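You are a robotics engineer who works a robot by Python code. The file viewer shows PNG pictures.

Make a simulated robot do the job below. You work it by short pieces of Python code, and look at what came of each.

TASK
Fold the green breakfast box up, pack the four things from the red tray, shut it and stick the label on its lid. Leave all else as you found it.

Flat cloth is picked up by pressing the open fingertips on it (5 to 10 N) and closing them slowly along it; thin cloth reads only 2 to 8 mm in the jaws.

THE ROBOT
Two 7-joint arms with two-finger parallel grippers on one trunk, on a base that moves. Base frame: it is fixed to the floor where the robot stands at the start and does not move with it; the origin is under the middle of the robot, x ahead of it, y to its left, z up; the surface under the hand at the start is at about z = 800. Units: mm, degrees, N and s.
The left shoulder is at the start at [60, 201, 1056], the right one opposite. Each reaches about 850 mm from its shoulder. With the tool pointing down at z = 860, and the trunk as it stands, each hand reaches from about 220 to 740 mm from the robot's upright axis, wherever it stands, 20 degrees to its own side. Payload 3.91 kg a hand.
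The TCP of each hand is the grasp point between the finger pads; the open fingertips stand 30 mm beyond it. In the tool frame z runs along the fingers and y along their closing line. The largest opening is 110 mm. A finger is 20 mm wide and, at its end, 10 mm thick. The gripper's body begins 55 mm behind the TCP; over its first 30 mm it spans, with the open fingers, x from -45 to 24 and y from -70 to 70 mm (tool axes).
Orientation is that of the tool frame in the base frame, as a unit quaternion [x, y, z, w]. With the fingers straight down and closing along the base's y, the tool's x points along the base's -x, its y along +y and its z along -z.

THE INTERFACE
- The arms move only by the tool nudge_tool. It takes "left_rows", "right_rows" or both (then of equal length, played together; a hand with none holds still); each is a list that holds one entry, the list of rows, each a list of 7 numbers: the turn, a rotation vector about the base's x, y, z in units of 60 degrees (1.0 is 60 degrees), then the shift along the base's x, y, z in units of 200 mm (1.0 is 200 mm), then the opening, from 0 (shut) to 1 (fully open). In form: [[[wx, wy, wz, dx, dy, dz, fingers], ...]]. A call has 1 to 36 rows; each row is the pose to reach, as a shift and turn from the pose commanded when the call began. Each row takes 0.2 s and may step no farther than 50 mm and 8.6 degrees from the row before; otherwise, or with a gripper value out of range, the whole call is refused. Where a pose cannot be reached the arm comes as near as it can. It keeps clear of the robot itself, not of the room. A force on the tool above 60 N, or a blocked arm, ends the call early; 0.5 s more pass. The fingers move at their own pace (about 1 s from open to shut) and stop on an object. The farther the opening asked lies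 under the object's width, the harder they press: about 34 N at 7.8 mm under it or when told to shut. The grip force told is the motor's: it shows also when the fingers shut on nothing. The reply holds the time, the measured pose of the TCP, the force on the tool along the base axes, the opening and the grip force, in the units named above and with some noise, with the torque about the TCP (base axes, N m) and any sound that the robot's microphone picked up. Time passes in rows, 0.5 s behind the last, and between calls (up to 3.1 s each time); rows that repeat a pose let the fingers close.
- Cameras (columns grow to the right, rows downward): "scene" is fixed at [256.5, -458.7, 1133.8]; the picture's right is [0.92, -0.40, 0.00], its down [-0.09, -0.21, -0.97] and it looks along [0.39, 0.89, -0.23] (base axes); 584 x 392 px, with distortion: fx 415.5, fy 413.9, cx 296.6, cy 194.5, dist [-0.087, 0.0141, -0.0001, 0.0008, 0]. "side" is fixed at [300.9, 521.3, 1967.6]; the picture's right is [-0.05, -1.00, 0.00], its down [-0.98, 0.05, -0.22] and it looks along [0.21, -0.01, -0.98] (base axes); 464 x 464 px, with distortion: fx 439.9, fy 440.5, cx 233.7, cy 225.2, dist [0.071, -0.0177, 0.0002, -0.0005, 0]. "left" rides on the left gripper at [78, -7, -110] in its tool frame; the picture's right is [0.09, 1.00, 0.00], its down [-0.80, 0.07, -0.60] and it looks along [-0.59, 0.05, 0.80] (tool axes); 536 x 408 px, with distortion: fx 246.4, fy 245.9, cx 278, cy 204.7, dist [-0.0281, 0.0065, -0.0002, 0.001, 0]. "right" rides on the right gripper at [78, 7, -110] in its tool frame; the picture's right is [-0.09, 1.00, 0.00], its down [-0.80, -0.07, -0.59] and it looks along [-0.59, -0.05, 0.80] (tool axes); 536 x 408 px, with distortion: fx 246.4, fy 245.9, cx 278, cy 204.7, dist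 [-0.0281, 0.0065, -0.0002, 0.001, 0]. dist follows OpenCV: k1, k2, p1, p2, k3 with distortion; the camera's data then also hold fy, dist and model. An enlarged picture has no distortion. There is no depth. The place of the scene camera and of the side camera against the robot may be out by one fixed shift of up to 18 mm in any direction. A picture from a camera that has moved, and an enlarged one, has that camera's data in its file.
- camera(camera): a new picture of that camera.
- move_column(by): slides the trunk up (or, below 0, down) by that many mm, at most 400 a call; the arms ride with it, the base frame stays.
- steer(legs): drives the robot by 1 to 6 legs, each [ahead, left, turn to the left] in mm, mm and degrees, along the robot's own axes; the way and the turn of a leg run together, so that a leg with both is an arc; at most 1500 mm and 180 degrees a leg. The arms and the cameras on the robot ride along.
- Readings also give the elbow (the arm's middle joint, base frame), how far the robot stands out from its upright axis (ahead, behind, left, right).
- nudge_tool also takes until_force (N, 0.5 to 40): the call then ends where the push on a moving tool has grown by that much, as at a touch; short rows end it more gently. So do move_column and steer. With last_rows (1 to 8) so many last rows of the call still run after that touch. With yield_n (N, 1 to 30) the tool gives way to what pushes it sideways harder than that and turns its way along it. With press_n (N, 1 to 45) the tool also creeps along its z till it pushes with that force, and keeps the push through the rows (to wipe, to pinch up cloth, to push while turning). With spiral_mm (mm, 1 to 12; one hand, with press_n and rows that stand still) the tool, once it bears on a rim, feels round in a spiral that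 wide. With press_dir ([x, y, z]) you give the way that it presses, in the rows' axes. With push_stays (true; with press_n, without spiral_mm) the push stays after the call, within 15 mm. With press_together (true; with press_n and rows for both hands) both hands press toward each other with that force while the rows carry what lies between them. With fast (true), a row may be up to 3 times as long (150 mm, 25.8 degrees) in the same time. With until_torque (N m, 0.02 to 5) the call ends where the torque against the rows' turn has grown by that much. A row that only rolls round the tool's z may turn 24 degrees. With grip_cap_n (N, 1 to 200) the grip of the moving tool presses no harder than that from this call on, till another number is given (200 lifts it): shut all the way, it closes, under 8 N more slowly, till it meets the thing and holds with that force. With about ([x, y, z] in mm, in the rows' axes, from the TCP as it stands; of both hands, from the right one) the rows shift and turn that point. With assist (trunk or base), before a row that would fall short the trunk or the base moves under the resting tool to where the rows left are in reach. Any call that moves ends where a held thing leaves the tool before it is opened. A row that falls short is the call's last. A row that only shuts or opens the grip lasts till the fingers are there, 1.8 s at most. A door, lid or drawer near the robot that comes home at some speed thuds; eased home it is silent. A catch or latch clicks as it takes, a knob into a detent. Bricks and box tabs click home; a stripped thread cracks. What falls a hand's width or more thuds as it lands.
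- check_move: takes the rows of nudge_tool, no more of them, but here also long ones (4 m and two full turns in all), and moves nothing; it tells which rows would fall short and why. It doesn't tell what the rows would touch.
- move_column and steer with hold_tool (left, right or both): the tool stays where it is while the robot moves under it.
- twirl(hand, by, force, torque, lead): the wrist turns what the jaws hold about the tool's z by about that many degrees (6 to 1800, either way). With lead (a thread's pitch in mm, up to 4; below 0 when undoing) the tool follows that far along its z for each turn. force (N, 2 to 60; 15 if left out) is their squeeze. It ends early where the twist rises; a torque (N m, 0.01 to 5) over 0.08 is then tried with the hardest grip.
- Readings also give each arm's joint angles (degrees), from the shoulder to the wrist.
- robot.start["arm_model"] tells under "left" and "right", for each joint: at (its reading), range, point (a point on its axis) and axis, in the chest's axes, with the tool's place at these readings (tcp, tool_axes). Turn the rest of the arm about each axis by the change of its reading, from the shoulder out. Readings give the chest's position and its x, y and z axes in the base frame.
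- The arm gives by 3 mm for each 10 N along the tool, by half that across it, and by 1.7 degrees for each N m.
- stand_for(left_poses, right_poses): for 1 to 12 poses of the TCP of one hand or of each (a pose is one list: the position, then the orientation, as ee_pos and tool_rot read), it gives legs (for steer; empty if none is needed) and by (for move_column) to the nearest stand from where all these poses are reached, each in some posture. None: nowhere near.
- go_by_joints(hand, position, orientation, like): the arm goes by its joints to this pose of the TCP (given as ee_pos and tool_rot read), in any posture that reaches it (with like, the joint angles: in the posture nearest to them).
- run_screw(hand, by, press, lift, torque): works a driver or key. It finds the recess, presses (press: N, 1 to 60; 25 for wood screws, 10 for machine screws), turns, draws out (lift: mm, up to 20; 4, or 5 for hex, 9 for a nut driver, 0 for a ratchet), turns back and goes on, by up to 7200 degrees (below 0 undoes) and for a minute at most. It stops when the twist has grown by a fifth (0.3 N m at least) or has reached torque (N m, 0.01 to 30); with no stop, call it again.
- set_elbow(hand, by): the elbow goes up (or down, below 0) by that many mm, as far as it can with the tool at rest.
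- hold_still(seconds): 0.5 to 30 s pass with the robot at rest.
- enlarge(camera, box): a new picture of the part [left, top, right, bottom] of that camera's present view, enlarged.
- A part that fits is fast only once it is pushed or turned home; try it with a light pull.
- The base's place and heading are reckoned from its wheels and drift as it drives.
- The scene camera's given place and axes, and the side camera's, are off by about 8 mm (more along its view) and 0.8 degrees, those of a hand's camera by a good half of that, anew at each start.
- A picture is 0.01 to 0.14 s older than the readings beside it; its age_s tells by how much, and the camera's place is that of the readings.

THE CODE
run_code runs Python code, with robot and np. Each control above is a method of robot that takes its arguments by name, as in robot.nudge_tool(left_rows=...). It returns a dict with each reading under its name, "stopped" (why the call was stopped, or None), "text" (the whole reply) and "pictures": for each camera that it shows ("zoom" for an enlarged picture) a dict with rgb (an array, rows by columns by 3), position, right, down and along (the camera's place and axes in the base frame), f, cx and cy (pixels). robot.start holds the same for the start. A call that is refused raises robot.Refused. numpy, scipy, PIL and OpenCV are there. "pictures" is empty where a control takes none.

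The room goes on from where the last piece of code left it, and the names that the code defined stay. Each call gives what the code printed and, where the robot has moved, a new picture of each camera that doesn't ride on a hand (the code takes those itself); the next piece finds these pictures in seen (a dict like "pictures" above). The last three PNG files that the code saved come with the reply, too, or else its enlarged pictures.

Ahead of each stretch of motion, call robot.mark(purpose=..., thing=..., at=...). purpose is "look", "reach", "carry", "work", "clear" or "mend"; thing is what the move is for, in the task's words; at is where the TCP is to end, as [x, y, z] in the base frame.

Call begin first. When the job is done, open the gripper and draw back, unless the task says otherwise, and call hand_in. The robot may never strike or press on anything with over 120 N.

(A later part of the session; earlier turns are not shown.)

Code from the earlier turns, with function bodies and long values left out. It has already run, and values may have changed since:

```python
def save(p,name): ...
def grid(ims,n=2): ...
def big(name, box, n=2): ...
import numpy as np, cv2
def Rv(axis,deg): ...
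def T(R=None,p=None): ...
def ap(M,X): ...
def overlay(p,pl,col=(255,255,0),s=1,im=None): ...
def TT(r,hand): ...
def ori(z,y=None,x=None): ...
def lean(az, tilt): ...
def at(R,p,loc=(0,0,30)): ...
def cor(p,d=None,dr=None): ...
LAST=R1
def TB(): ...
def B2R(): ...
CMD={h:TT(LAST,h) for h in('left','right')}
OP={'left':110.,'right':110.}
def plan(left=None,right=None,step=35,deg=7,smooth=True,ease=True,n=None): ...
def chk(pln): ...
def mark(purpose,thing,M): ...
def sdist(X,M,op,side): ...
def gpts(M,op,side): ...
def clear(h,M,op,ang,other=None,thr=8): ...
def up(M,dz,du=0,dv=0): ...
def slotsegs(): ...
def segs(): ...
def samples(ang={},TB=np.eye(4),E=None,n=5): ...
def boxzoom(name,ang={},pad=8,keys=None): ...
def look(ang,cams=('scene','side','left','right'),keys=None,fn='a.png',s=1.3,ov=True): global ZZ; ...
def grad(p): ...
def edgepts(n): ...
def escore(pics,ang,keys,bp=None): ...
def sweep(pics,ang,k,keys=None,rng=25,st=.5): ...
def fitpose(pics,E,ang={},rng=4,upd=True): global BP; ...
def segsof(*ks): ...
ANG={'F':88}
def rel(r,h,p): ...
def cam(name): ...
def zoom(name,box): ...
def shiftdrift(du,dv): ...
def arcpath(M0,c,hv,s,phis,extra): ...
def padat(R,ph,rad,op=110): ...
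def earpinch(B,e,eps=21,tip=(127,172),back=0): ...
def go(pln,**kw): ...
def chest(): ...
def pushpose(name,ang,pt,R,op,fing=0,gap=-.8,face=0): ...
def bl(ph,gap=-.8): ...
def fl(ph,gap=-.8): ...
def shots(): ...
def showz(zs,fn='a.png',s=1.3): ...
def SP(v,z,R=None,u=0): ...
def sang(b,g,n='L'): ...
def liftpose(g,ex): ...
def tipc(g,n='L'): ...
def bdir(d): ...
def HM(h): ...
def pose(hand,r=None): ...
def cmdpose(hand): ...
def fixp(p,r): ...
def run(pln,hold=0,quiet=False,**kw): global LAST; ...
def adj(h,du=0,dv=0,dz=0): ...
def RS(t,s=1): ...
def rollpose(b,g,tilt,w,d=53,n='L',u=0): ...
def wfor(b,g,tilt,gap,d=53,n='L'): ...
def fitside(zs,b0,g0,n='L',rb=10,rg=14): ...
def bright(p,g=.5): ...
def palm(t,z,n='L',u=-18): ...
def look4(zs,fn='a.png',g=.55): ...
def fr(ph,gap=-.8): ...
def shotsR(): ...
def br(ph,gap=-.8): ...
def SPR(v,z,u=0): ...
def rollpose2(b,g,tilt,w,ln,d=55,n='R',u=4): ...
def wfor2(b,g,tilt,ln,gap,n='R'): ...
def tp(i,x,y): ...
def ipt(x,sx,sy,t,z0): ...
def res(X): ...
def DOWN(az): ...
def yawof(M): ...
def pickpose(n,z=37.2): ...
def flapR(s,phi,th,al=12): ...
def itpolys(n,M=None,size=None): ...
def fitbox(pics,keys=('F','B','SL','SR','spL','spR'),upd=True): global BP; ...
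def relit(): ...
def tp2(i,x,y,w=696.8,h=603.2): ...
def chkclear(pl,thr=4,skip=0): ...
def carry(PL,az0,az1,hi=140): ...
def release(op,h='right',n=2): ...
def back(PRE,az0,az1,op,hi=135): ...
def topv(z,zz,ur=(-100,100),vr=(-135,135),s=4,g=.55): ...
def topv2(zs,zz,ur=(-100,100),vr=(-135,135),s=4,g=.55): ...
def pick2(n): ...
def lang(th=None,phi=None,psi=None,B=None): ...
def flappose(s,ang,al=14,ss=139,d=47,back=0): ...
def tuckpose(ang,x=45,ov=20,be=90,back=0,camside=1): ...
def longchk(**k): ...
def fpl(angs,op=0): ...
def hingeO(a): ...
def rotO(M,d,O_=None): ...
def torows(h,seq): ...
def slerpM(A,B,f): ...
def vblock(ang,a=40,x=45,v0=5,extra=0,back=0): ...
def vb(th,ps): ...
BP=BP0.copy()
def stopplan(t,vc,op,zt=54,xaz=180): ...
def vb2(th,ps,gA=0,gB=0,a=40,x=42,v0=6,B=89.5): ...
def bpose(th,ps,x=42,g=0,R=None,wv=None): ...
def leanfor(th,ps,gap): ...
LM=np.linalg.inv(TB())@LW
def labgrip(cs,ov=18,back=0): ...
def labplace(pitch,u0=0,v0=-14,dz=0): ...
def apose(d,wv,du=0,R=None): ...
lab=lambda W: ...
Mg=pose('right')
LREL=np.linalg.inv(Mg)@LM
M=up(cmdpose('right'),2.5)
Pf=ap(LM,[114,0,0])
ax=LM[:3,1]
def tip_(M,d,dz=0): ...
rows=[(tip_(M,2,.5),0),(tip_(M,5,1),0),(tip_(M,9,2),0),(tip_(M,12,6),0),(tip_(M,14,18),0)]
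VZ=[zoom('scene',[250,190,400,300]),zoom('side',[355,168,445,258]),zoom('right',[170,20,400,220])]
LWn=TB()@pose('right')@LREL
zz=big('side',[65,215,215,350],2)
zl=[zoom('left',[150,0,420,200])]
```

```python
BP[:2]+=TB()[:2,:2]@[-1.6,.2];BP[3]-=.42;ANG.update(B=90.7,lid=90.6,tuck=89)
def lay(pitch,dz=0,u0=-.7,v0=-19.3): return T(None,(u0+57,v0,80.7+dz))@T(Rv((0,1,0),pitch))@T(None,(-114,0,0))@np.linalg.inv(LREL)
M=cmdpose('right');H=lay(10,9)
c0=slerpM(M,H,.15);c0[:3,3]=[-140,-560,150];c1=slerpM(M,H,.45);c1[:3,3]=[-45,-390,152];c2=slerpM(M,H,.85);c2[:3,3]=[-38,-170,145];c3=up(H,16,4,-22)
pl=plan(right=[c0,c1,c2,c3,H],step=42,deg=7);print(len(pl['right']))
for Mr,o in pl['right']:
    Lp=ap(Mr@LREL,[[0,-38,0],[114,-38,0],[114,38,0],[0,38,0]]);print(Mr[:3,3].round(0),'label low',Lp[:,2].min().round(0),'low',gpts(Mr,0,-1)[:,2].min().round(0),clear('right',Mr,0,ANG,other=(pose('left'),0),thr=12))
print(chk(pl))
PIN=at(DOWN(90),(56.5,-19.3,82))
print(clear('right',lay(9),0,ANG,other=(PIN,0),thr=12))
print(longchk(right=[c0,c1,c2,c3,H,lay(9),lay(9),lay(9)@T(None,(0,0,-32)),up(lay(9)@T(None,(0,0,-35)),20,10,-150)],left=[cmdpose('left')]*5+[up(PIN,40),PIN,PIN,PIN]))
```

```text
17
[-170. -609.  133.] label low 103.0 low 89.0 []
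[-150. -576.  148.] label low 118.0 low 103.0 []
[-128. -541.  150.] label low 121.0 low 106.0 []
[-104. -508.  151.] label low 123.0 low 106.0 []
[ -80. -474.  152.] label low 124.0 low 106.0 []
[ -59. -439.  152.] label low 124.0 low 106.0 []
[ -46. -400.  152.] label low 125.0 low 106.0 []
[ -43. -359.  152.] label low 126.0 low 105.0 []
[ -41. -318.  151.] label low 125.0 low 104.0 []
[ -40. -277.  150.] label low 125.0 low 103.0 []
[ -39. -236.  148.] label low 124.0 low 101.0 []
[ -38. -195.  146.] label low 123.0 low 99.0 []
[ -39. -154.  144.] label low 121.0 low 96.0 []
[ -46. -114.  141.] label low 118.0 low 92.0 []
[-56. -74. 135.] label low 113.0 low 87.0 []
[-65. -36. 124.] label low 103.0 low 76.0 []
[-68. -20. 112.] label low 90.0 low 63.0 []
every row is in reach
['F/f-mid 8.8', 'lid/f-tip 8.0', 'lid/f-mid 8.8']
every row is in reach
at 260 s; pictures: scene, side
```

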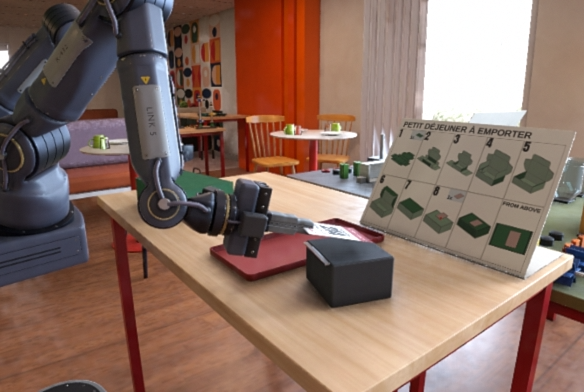

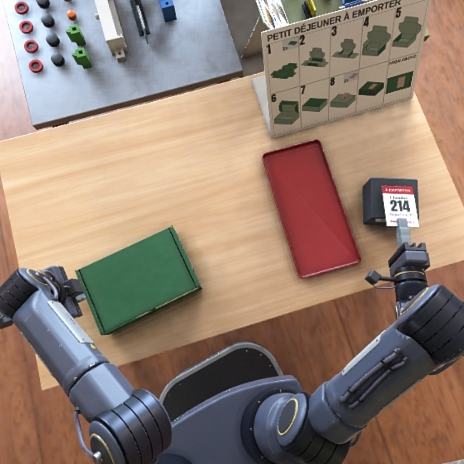

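```python
mark('carry','label',H);r=go(pl)
print('\n'.join(l for l in LAST['text'].split('\n') if 'joint a' in l))
for h in('left','right'): print(h,ap(np.linalg.inv(B2R()),LAST[h+'_elbow']).round(0))
VZ=[zoom('scene',[120,140,250,230]),zoom('side',[65,215,215,355]),zoom('right',[170,20,400,220]),zoom('left',[150,80,420,260])]
LWn=TB()@pose('right')@LREL;tg=[ap(TB(),[[-57.7,-57.3,78],[56.3,-57.3,80.4],[56.3,18.7,80.4],[-57.7,18.7,78]])]
print(ap(pose('right')@LREL,[[0,0,0],[114,-38,0],[114,38,0]]).round(1))
save(grid([overlay(cor(z),tg,(255,0,255),s=1.3,im=overlay(cor(bright(z,.7)),lab(LWn),s=1.3)) for z in VZ]),'a.png')
```

```text
t 264.4 stopped: None
  left tcp [  6.7 120.9 184.8] F [-0.25 -0.33 -0.2 ] Tq [ 0.   -0.02  0.  ] op 0.0 grip 0.0 
  right tcp [-68.7 -21.3 112.2] F [-0.41  0.06 -0.8 ] Tq [0.02 0.   0.03] op 0.2 grip 31.8 err [-0.8 -0.8  0.6] 0.4deg
  # right joints allow a turn about the tool's z of: [130.0, -80.0]
left_joint angles: [127.6, -60.8, 105.7, 83.5, -135.3, -74.3, 67.5]
right_joint angles: [-18.8, 68.1, 18.5, 129.6, 33.8, -104.3, 64.2]
left [-270.   35.  485.]
right [-148. -148.  406.]
[[-56.7 -20.1 110. ]
 [ 55.3 -58.5  89.7]
 [ 55.5  17.5  89.6]]
at 264 s; pictures: scene, side, a.png
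```

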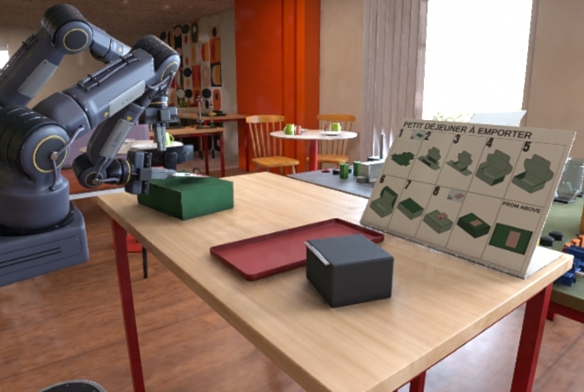

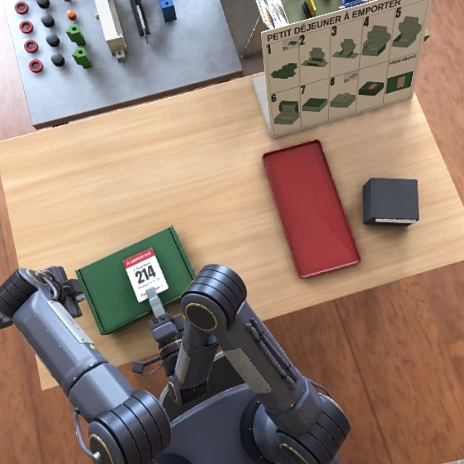

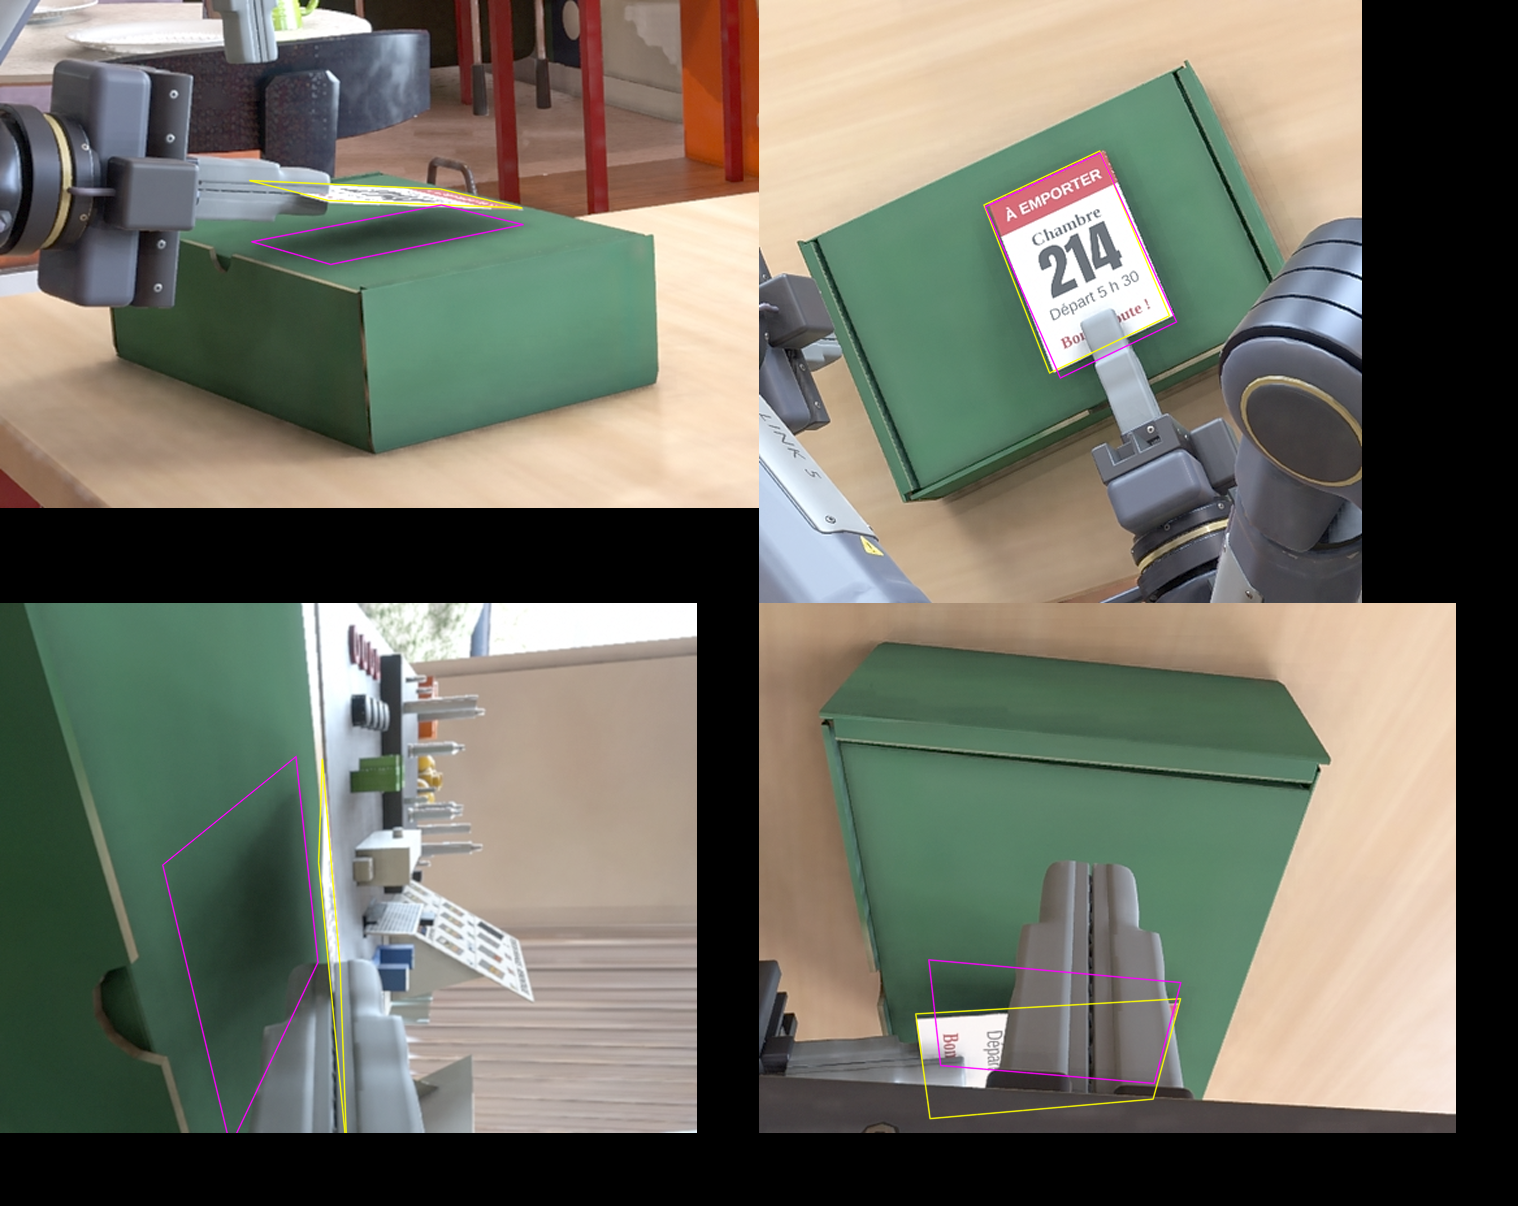

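```python
Lr=up(lay(8.5,-.6),0,.9,2.0);PIN=at(DOWN(90),(56.5,-19.3,82))
l1=slerpM(cmdpose('left'),PIN,.7);l1[:3,3]=[48,10,160]
pl=plan(right=[Lr],left=[l1,up(PIN,12)],step=36)
print(min(sdist(gpts(L[0],0,1),R_[0],0,-1).min() for L,R_ in zip(pl['left'],pl['right'])))
mark('carry','label',Lr);r=go(pl)
print(ap(pose('right')@LREL,[[0,0,0],[114,-38,0],[114,38,0]]).round(1))
if r and not r['stopped']:
    mark('work','label',PIN);r=go({'left':[(up(PIN,z),0) for z in (8,5,3,1.5,0,-1.5,-3)]},until_force=2.5)
    print(ap(pose('left'),[0,0,30]).round(1))
VZ=[zoom('scene',[140,150,230,210]),zoom('side',[65,215,215,355]),zoom('right',[200,60,360,220]),zoom('left',[150,40,420,260])]
look4(VZ,g=.7)
```

```text
78.13759248511346
t 266.0 stopped: None
  left tcp [ 57.5 -17.7 124.8] F [-0.06 -0.41  0.9 ] Tq [-0.    0.02 -0.03] op 0.0 grip 0.0 err [1.  1.6 0.8] 0.7deg
  right tcp [-67.3 -19.9 100. ] F [-0.11  0.26  1.6 ] Tq [-0.01 -0.12 -0.03] op 0.2 grip 31.4 err [ 0.2 -1.4  1.3] 0.5deg
  # left joints allow a turn about the tool's z of: [260.0, -20.0]
  # right joints allow a turn about the tool's z of: [130.0, 0.0]
[[-55.3 -18.8  98.2]
 [ 57.  -57.8  80.9]
 [ 57.7  18.2  80.9]]
t 267.8 stopped: stopped in row 7 (left hand): the force on the tool changed by as much as was asked; the commanded pose now lies on the row's line, as far along as the tool got
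  left tcp [ 56.7 -17.5 112.6] F [-0.27 -0.65  1.8 ] Tq [-0.05  0.02  0.01] op 0.0 grip 0.2 err [0.2 1.8 3.6] 0.8deg
  right tcp [-67.1 -19.6  99.6] F [-0.26 -0.11  0.3 ] Tq [-0.02 -0.13 -0.05] op 0.2 grip 32.1 
  # left joints allow a turn about the tool's z of: [260.0, -30.0]
  # stopped in row 7 (left hand): the force on the tool changed by as much as was asked; the commanded pose now lies on the row's line, as far along as the tool got
[ 56.5 -17.9  82.6]
at 268 s; pictures: scene, side, a.png
```

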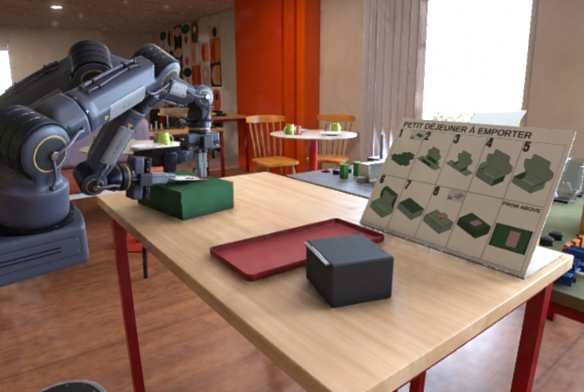

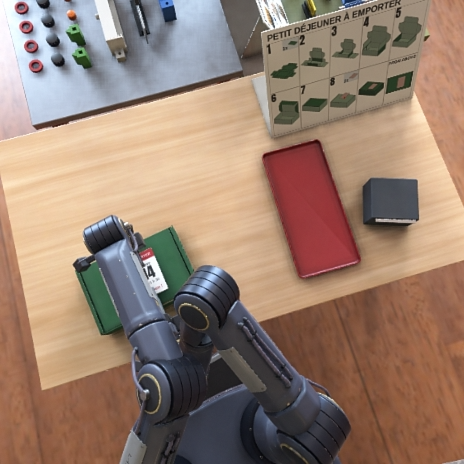

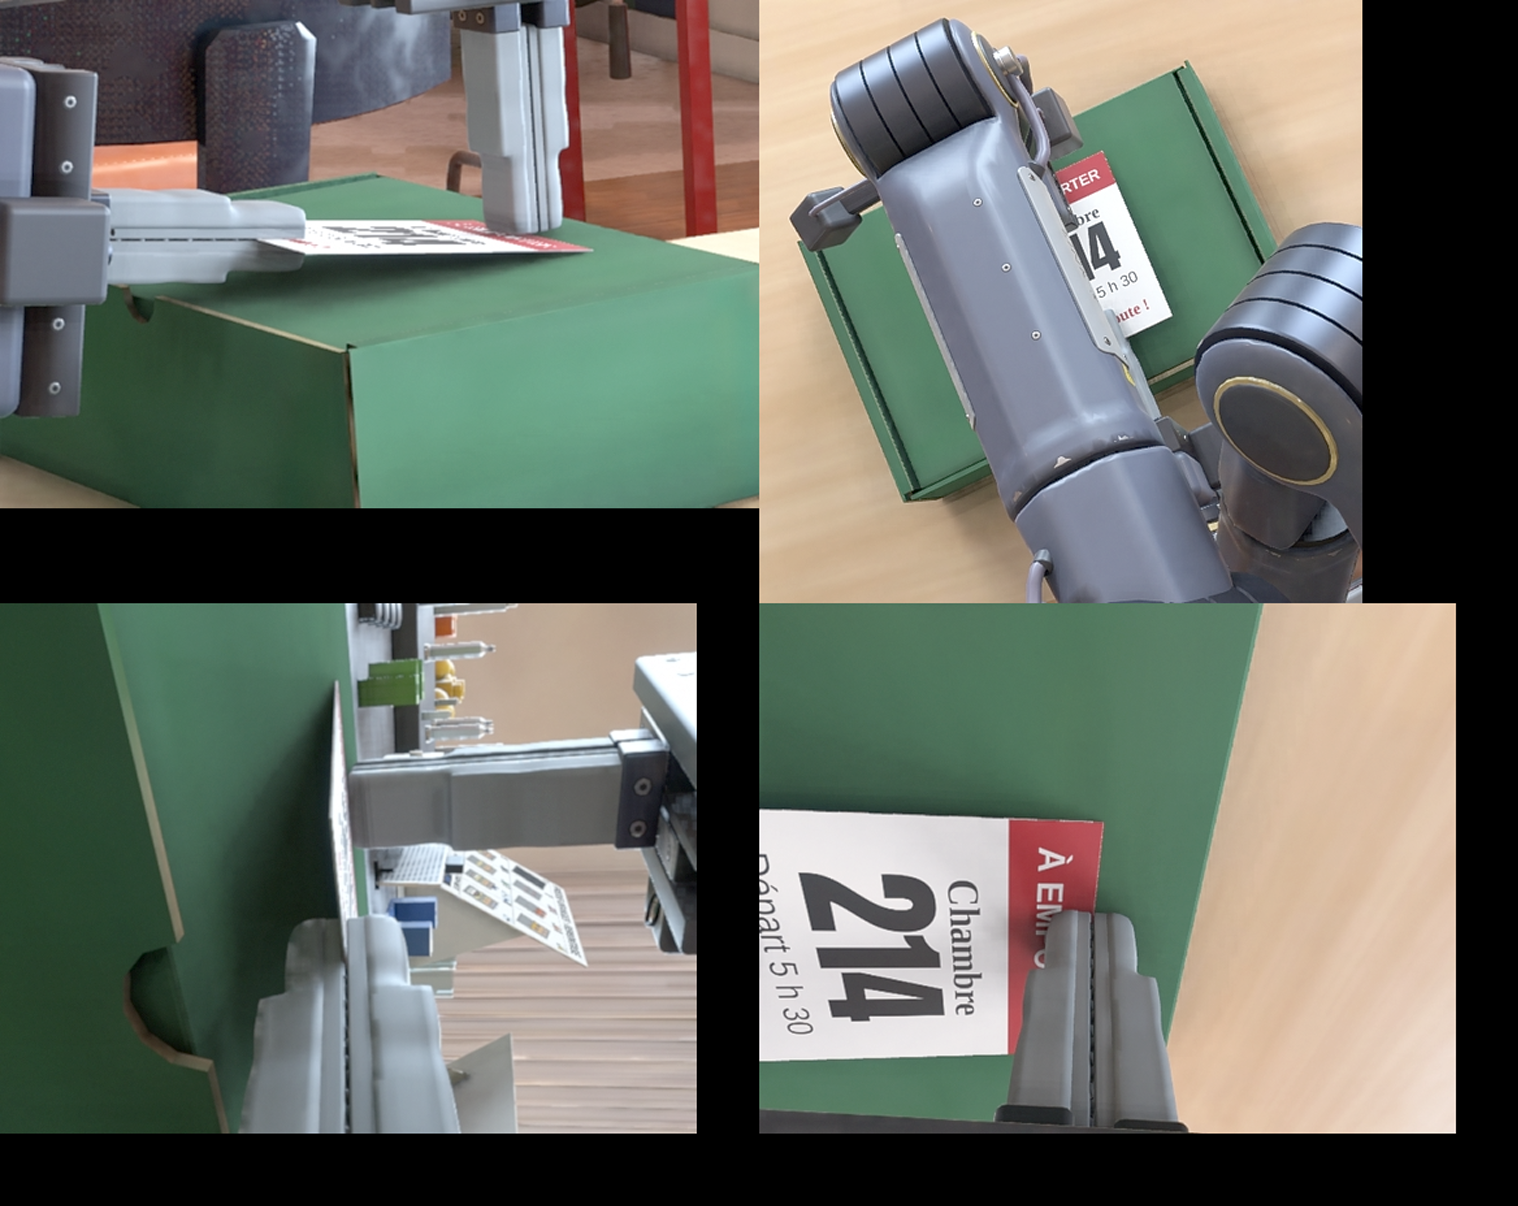

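```python
M=cmdpose('right');Ml=cmdpose('left');B1=M@T(None,(0,0,-30));OUT=up(M@T(None,(0,0,-32)),40,25,-215)
pre=[(up(M,1.5),7),(up(M,2),7),(up(M@T(None,(0,0,-8)),1.5),7),(up(M@T(None,(0,0,-18)),1),7),(B1,7)]
c0=CMD['right'];CMD['right']=HM('right')@B1;OP['right']=7
rest=plan(right=[(up(B1,14,0,-25),12),(OUT,40)],step=40)['right'];CMD['right']=c0;OP['right']=0
pR=pre+rest;pL=[(up(Ml,-z),0) for z in (.5,1,1.2,1.5,2,2.5)];pL+=[pL[-1]]*(len(pR)-len(pL))
for Mr,o in pR: print(Mr[:3,3].round(0),clear('right',Mr,o,ANG,thr=9))
mark('clear','label',OUT);r=go({'left':pL,'right':pR})
VZ=[zoom('scene',[140,150,230,210]),zoom('side',[65,215,215,355]),cam('right'),zoom('left',[100,40,420,260])]
look4(VZ,g=.7)
```

```text
[-68. -18. 100.] ['F/f-mid 5.2', 'lid/f-tip 4.7', 'lid/f-mid 5.1', 'tuck/f-mid 8.7']
[-68. -18. 101.] ['F/f-mid 5.7', 'lid/f-tip 5.2', 'lid/f-mid 5.6']
[-75. -18. 101.] ['F/f-mid 5.2', 'lid/f-tip 5.6', 'lid/f-mid 6.6', 'tuck/f-mid 8.7']
[-85. -18. 102.] ['F/f-tip 8.7', 'F/f-mid 5.4', 'lid/f-tip 6.8', 'lid/f-mid 8.1']
[-97. -18. 103.] ['F/f-tip 7.7', 'lid/f-tip 8.0']
[-97. -34. 113.] []
[-97. -70. 124.] []
[ -94. -106.  132.] []
[ -90. -142.  137.] []
[ -84. -179.  141.] []
[ -78. -215.  143.] []
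[ -74. -233.  143.] []
t 271.2 stopped: None
  left tcp [ 56.6 -18.  112.1] F [-0.96  0.83  5.1 ] Tq [0.06 0.06 0.  ] op 0.0 grip 0.1 err [-0.1 -0.5  2. ] 0.7deg
  right tcp [ -77.6 -233.9  143.3] F [-0.24  0.21 -0.1 ] Tq [0.04 0.01 0.01] op 40.4 grip 0.1 err [-3.4 -0.4 -0.2] 0.7deg
  # left joints allow a turn about the tool's z of: [260.0, -80.0]
  # right joints allow a turn about the tool's z of: [210.0, -80.0]
at 271 s; pictures: scene, side, a.png
```

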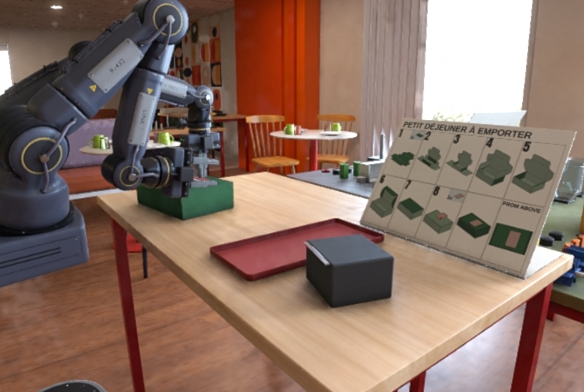

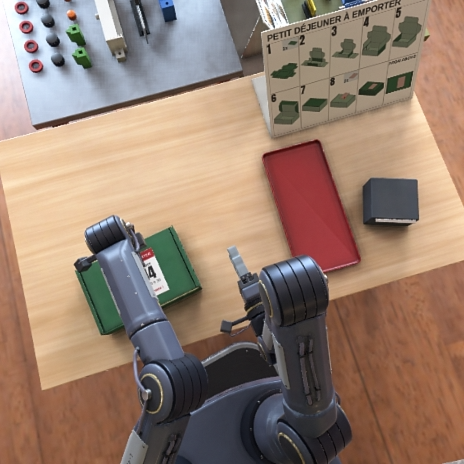

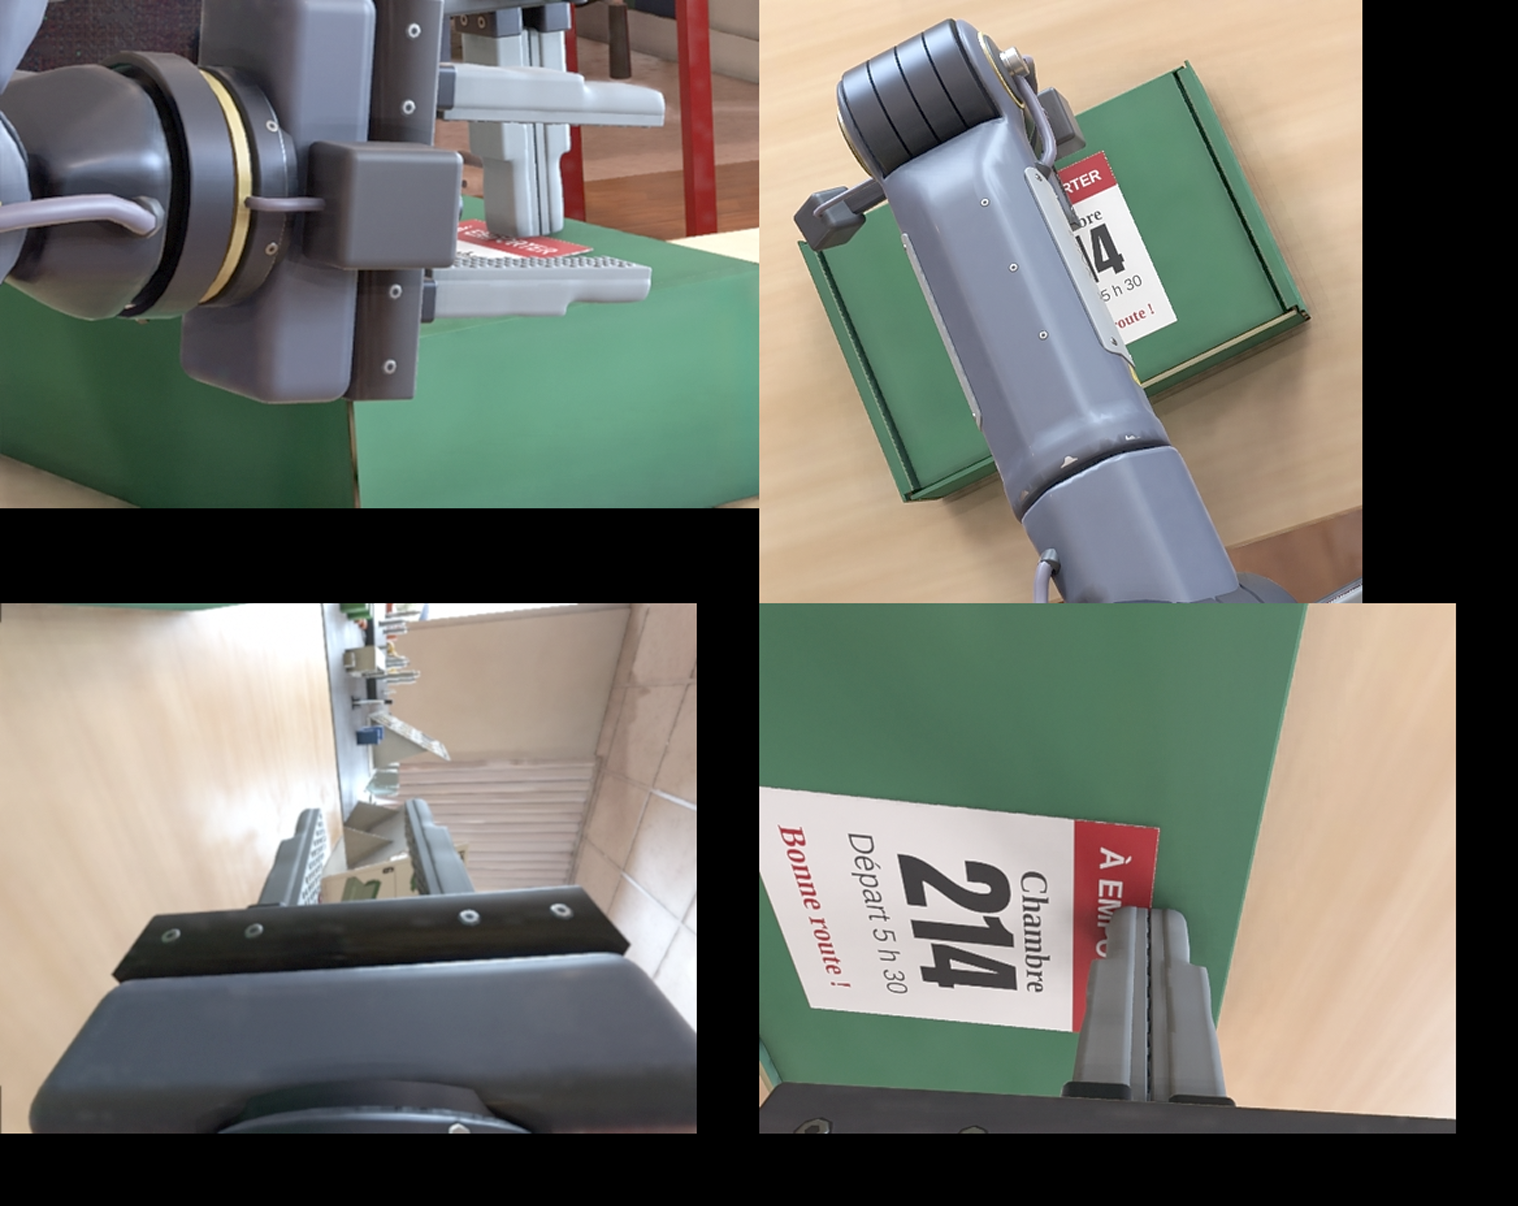

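```python
for u,zs_ in ((34,81.8),(-1,80.6),(-37,79.4)):
    Mc=cmdpose('left');Pp=at(DOWN(90),(u,-19.8,zs_));top=zs_+30+8
    rows=[(T(Pp[:3,:3],(Mc[0,3]-1,-19.8,top+1)),0),(T(Pp[:3,:3],(u+4,-19.8,top)),0),(up(Pp,1.0),0)]
    mark('work','label',Pp);r=go({'left':rows},quiet=True)
    if r is None or r['stopped']: print(r and r['stopped']);break
    e=pose('left')[:3,3]-rows[-1][0][:3,3];Mk=CMD['left'].copy()
    r=run({'left':[(cmdpose('left'),0)]*6},press_n=15,press_dir=[0,0,-1],quiet=True)
    Fz=r['left_wrist_force'][2];print(u,'tip',ap(pose('left'),[0,0,30]).round(1),'F',r['left_wrist_force'],[l for l in r['text'].split('\n') if 'heard' in l],r['stopped'])
    Mk[2,3]=TT(r,'left')[2,3]-.3*Fz-1;CMD['left']=Mk
VZ=[zoom('scene',[140,150,230,210]),zoom('side',[65,215,215,355]),zoom('left',[100,40,450,260])]
look4(VZ,g=.7)
```

```text
34 tip [ 34.1 -21.9  81. ] F [-1.2, 0.6, 15.1] [] None
-1 tip [  0.1 -22.   78.3] F [-3.2, -0.2, 13.8] [] None
-37 tip [-36.  -21.7  77.7] F [-1.8, -0.5, 14.0] [] None
at 278 s; pictures: scene, side, a.png
```

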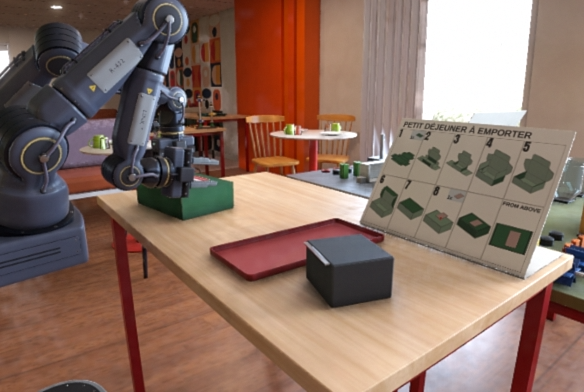

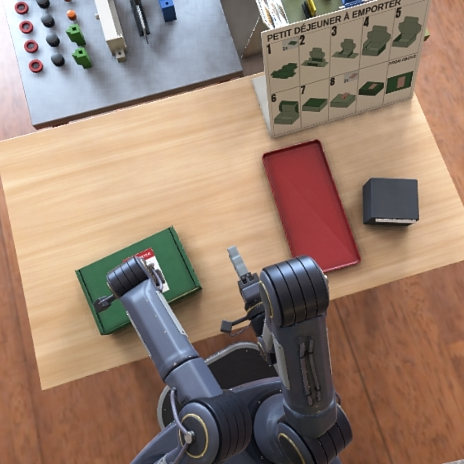

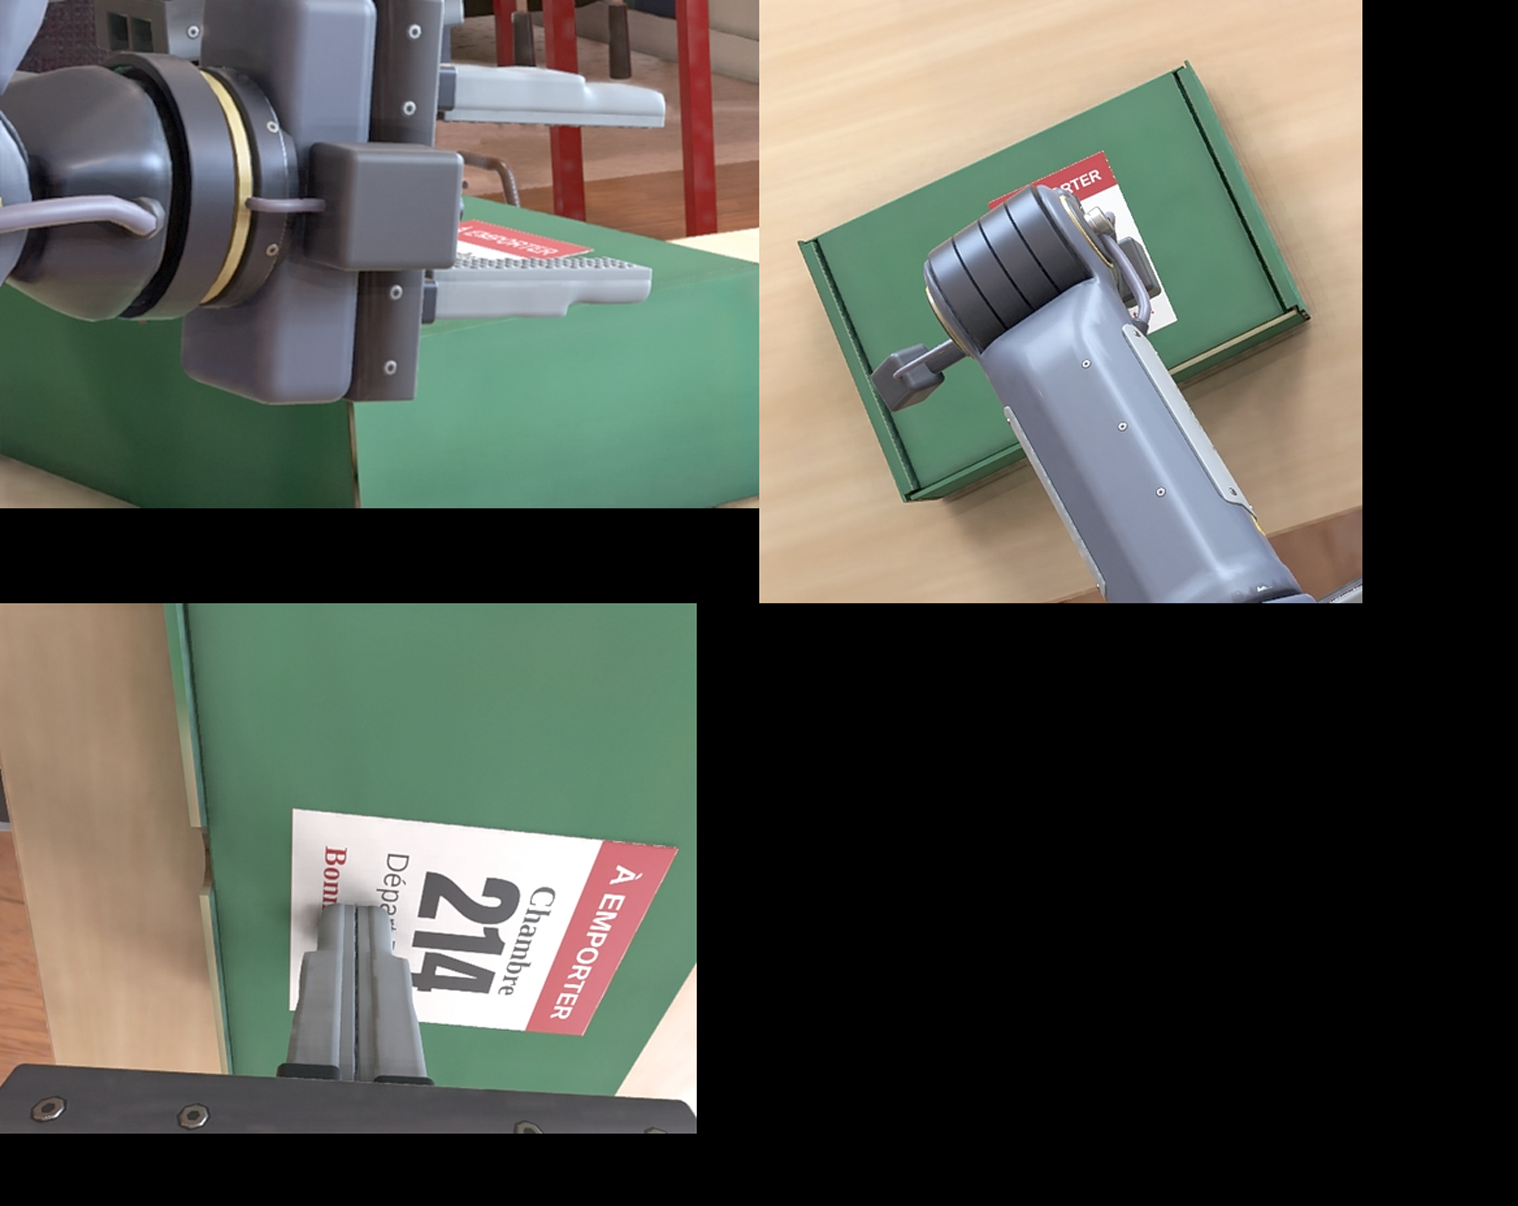

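```python
def labpics(): return [zoom('side',[120,220,205,305]),zoom('left',[150,40,460,260])]
Z0=labpics()
Mc=cmdpose('left');M1=up(Mc,4.0)
mark('work','label',up(M1,0,12))
r=run({'left':[(up(Mc,2.5),0),(M1,0),(M1,0),(M1,0),(M1,0)]+[(up(M1,.03*d,d),0) for d in (2,4,6,8,10,12,12)]},press_n=2,press_dir=[0,0,-1])
Z1=labpics();look4(Z0+Z1,g=.7)
```

```text
t 281.0 stopped: None
  left tcp [-24.5 -22.4 108.5] F [-1.78 -1.43  2.4 ] Tq [-0.04  0.07  0.  ] op 0.0 grip 0.1 err [ 0.5 -2.6  1.6] 0.4deg
  right tcp [ -77.5 -234.   143.2] F [ 0.24 -0.21 -0.1 ] Tq [-0.01  0.04 -0.02] op 40.4 grip 0.0 
  # left joints allow a turn about the tool's z of: [270.0, -90.0]
at 281 s; pictures: scene, side, a.png
```

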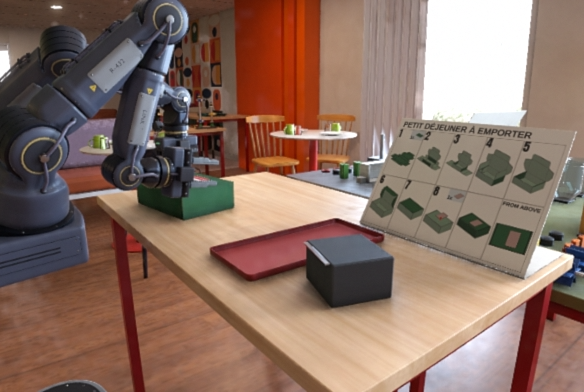

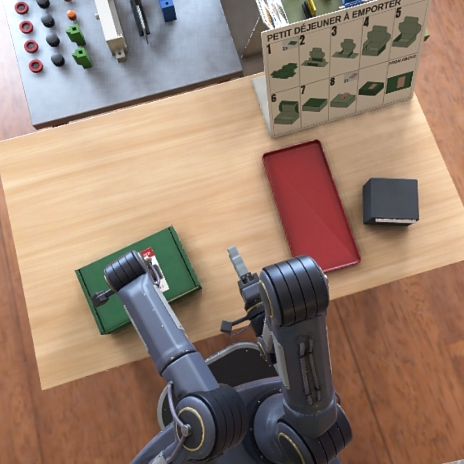

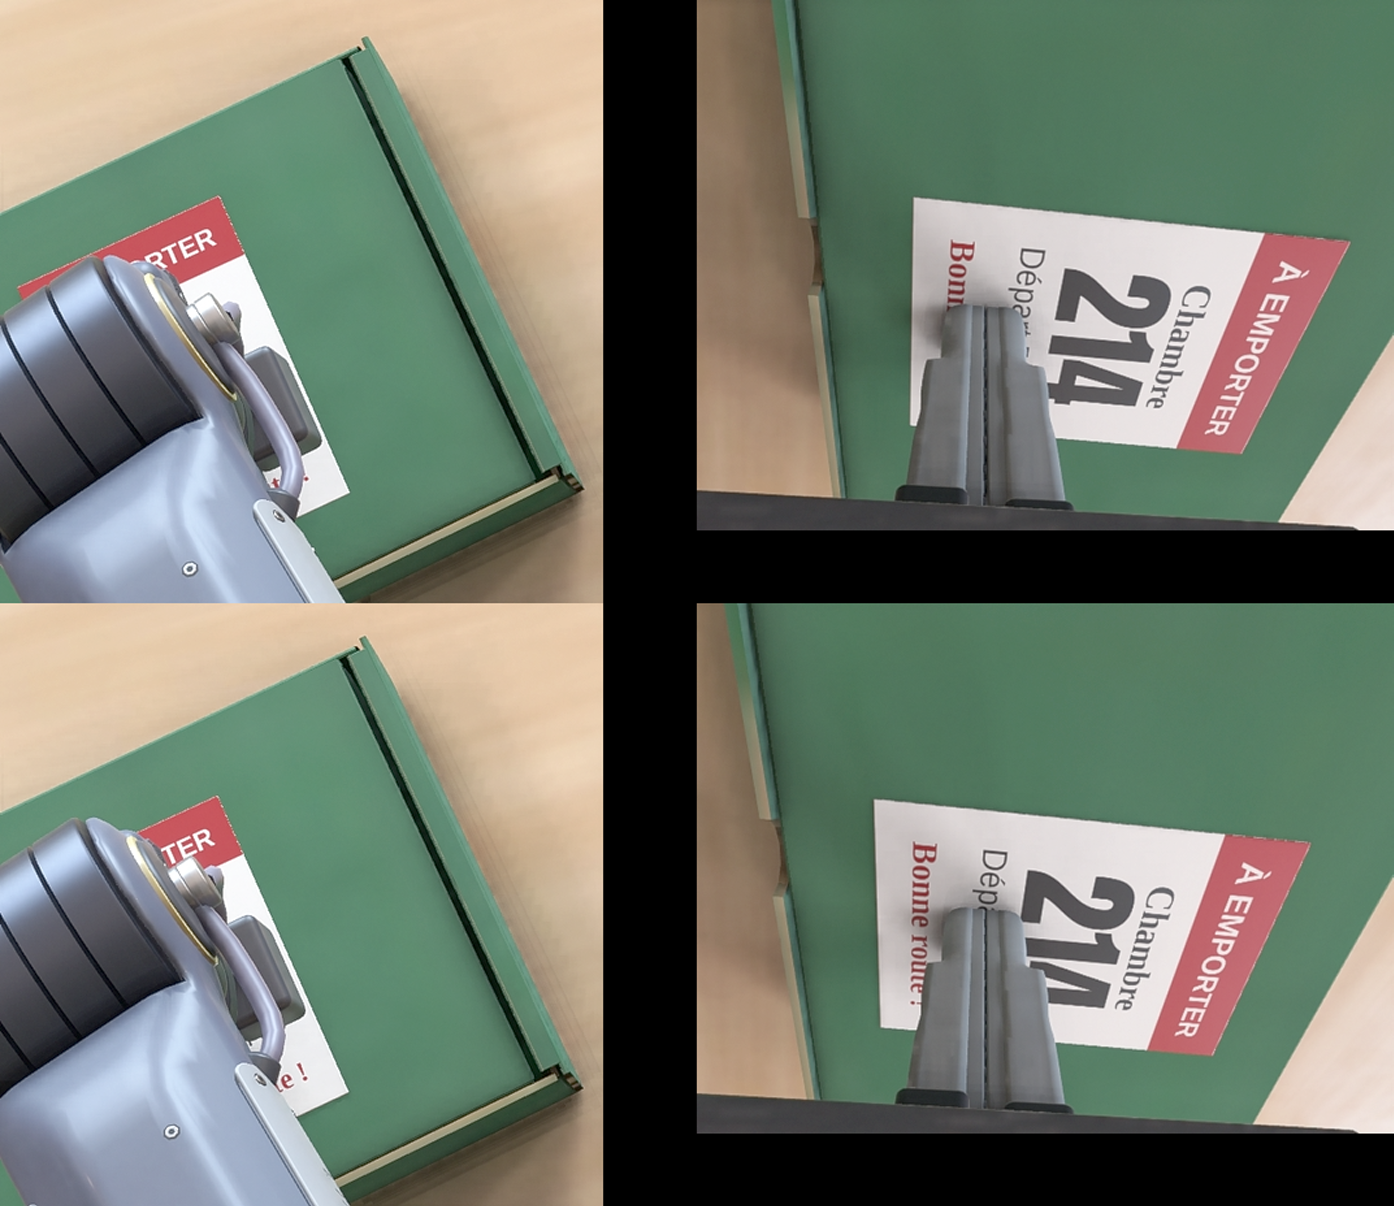

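```python
Ml=cmdpose('left');Mr=cmdpose('right')
EL=T(ori(lean(90,5),x=(0,1,0)),(-10,115,225));ER=T(Rv((0,0,1),-12)@Mr[:3,:3],(-70,-390,175))
pl=plan(left=[(up(Ml,35),10),(EL,100)],right=[(ER,100)],step=36)
mark('clear','breakfast box',EL);r=go(pl)
VZ=[zoom('scene',[120,155,250,235]),zoom('side',[65,215,215,355]),zoom('side',[250,135,430,295]),zoom('left',[120,30,460,260])]
look4(VZ,g=.7)
save(topv2(big('side',[65,215,215,350],2),79,(-100,100),(-145,145),4,g=.7),'b.png')
```

```text
t 283.0 stopped: None
  left tcp [ -9.7 115.6 223.9] F [0.34 0.29 0.4 ] Tq [ 0.01 -0.01  0.02] op 99.7 grip 0.0 err [ 0.3  0.6 -1.1] 0.3deg
  right tcp [ -71.  -389.7  174.6] F [0.23 0.55 0.8 ] Tq [0.   0.   0.03] op 99.8 grip 0.1 err [-1.   0.3 -0.4] 0.5deg
  # left joints allow a turn about the tool's z of: [250.0, -110.0]
  # right joints allow a turn about the tool's z of: [90.0, -360.0]
at 283 s; pictures: scene, side, a.png, b.png
```

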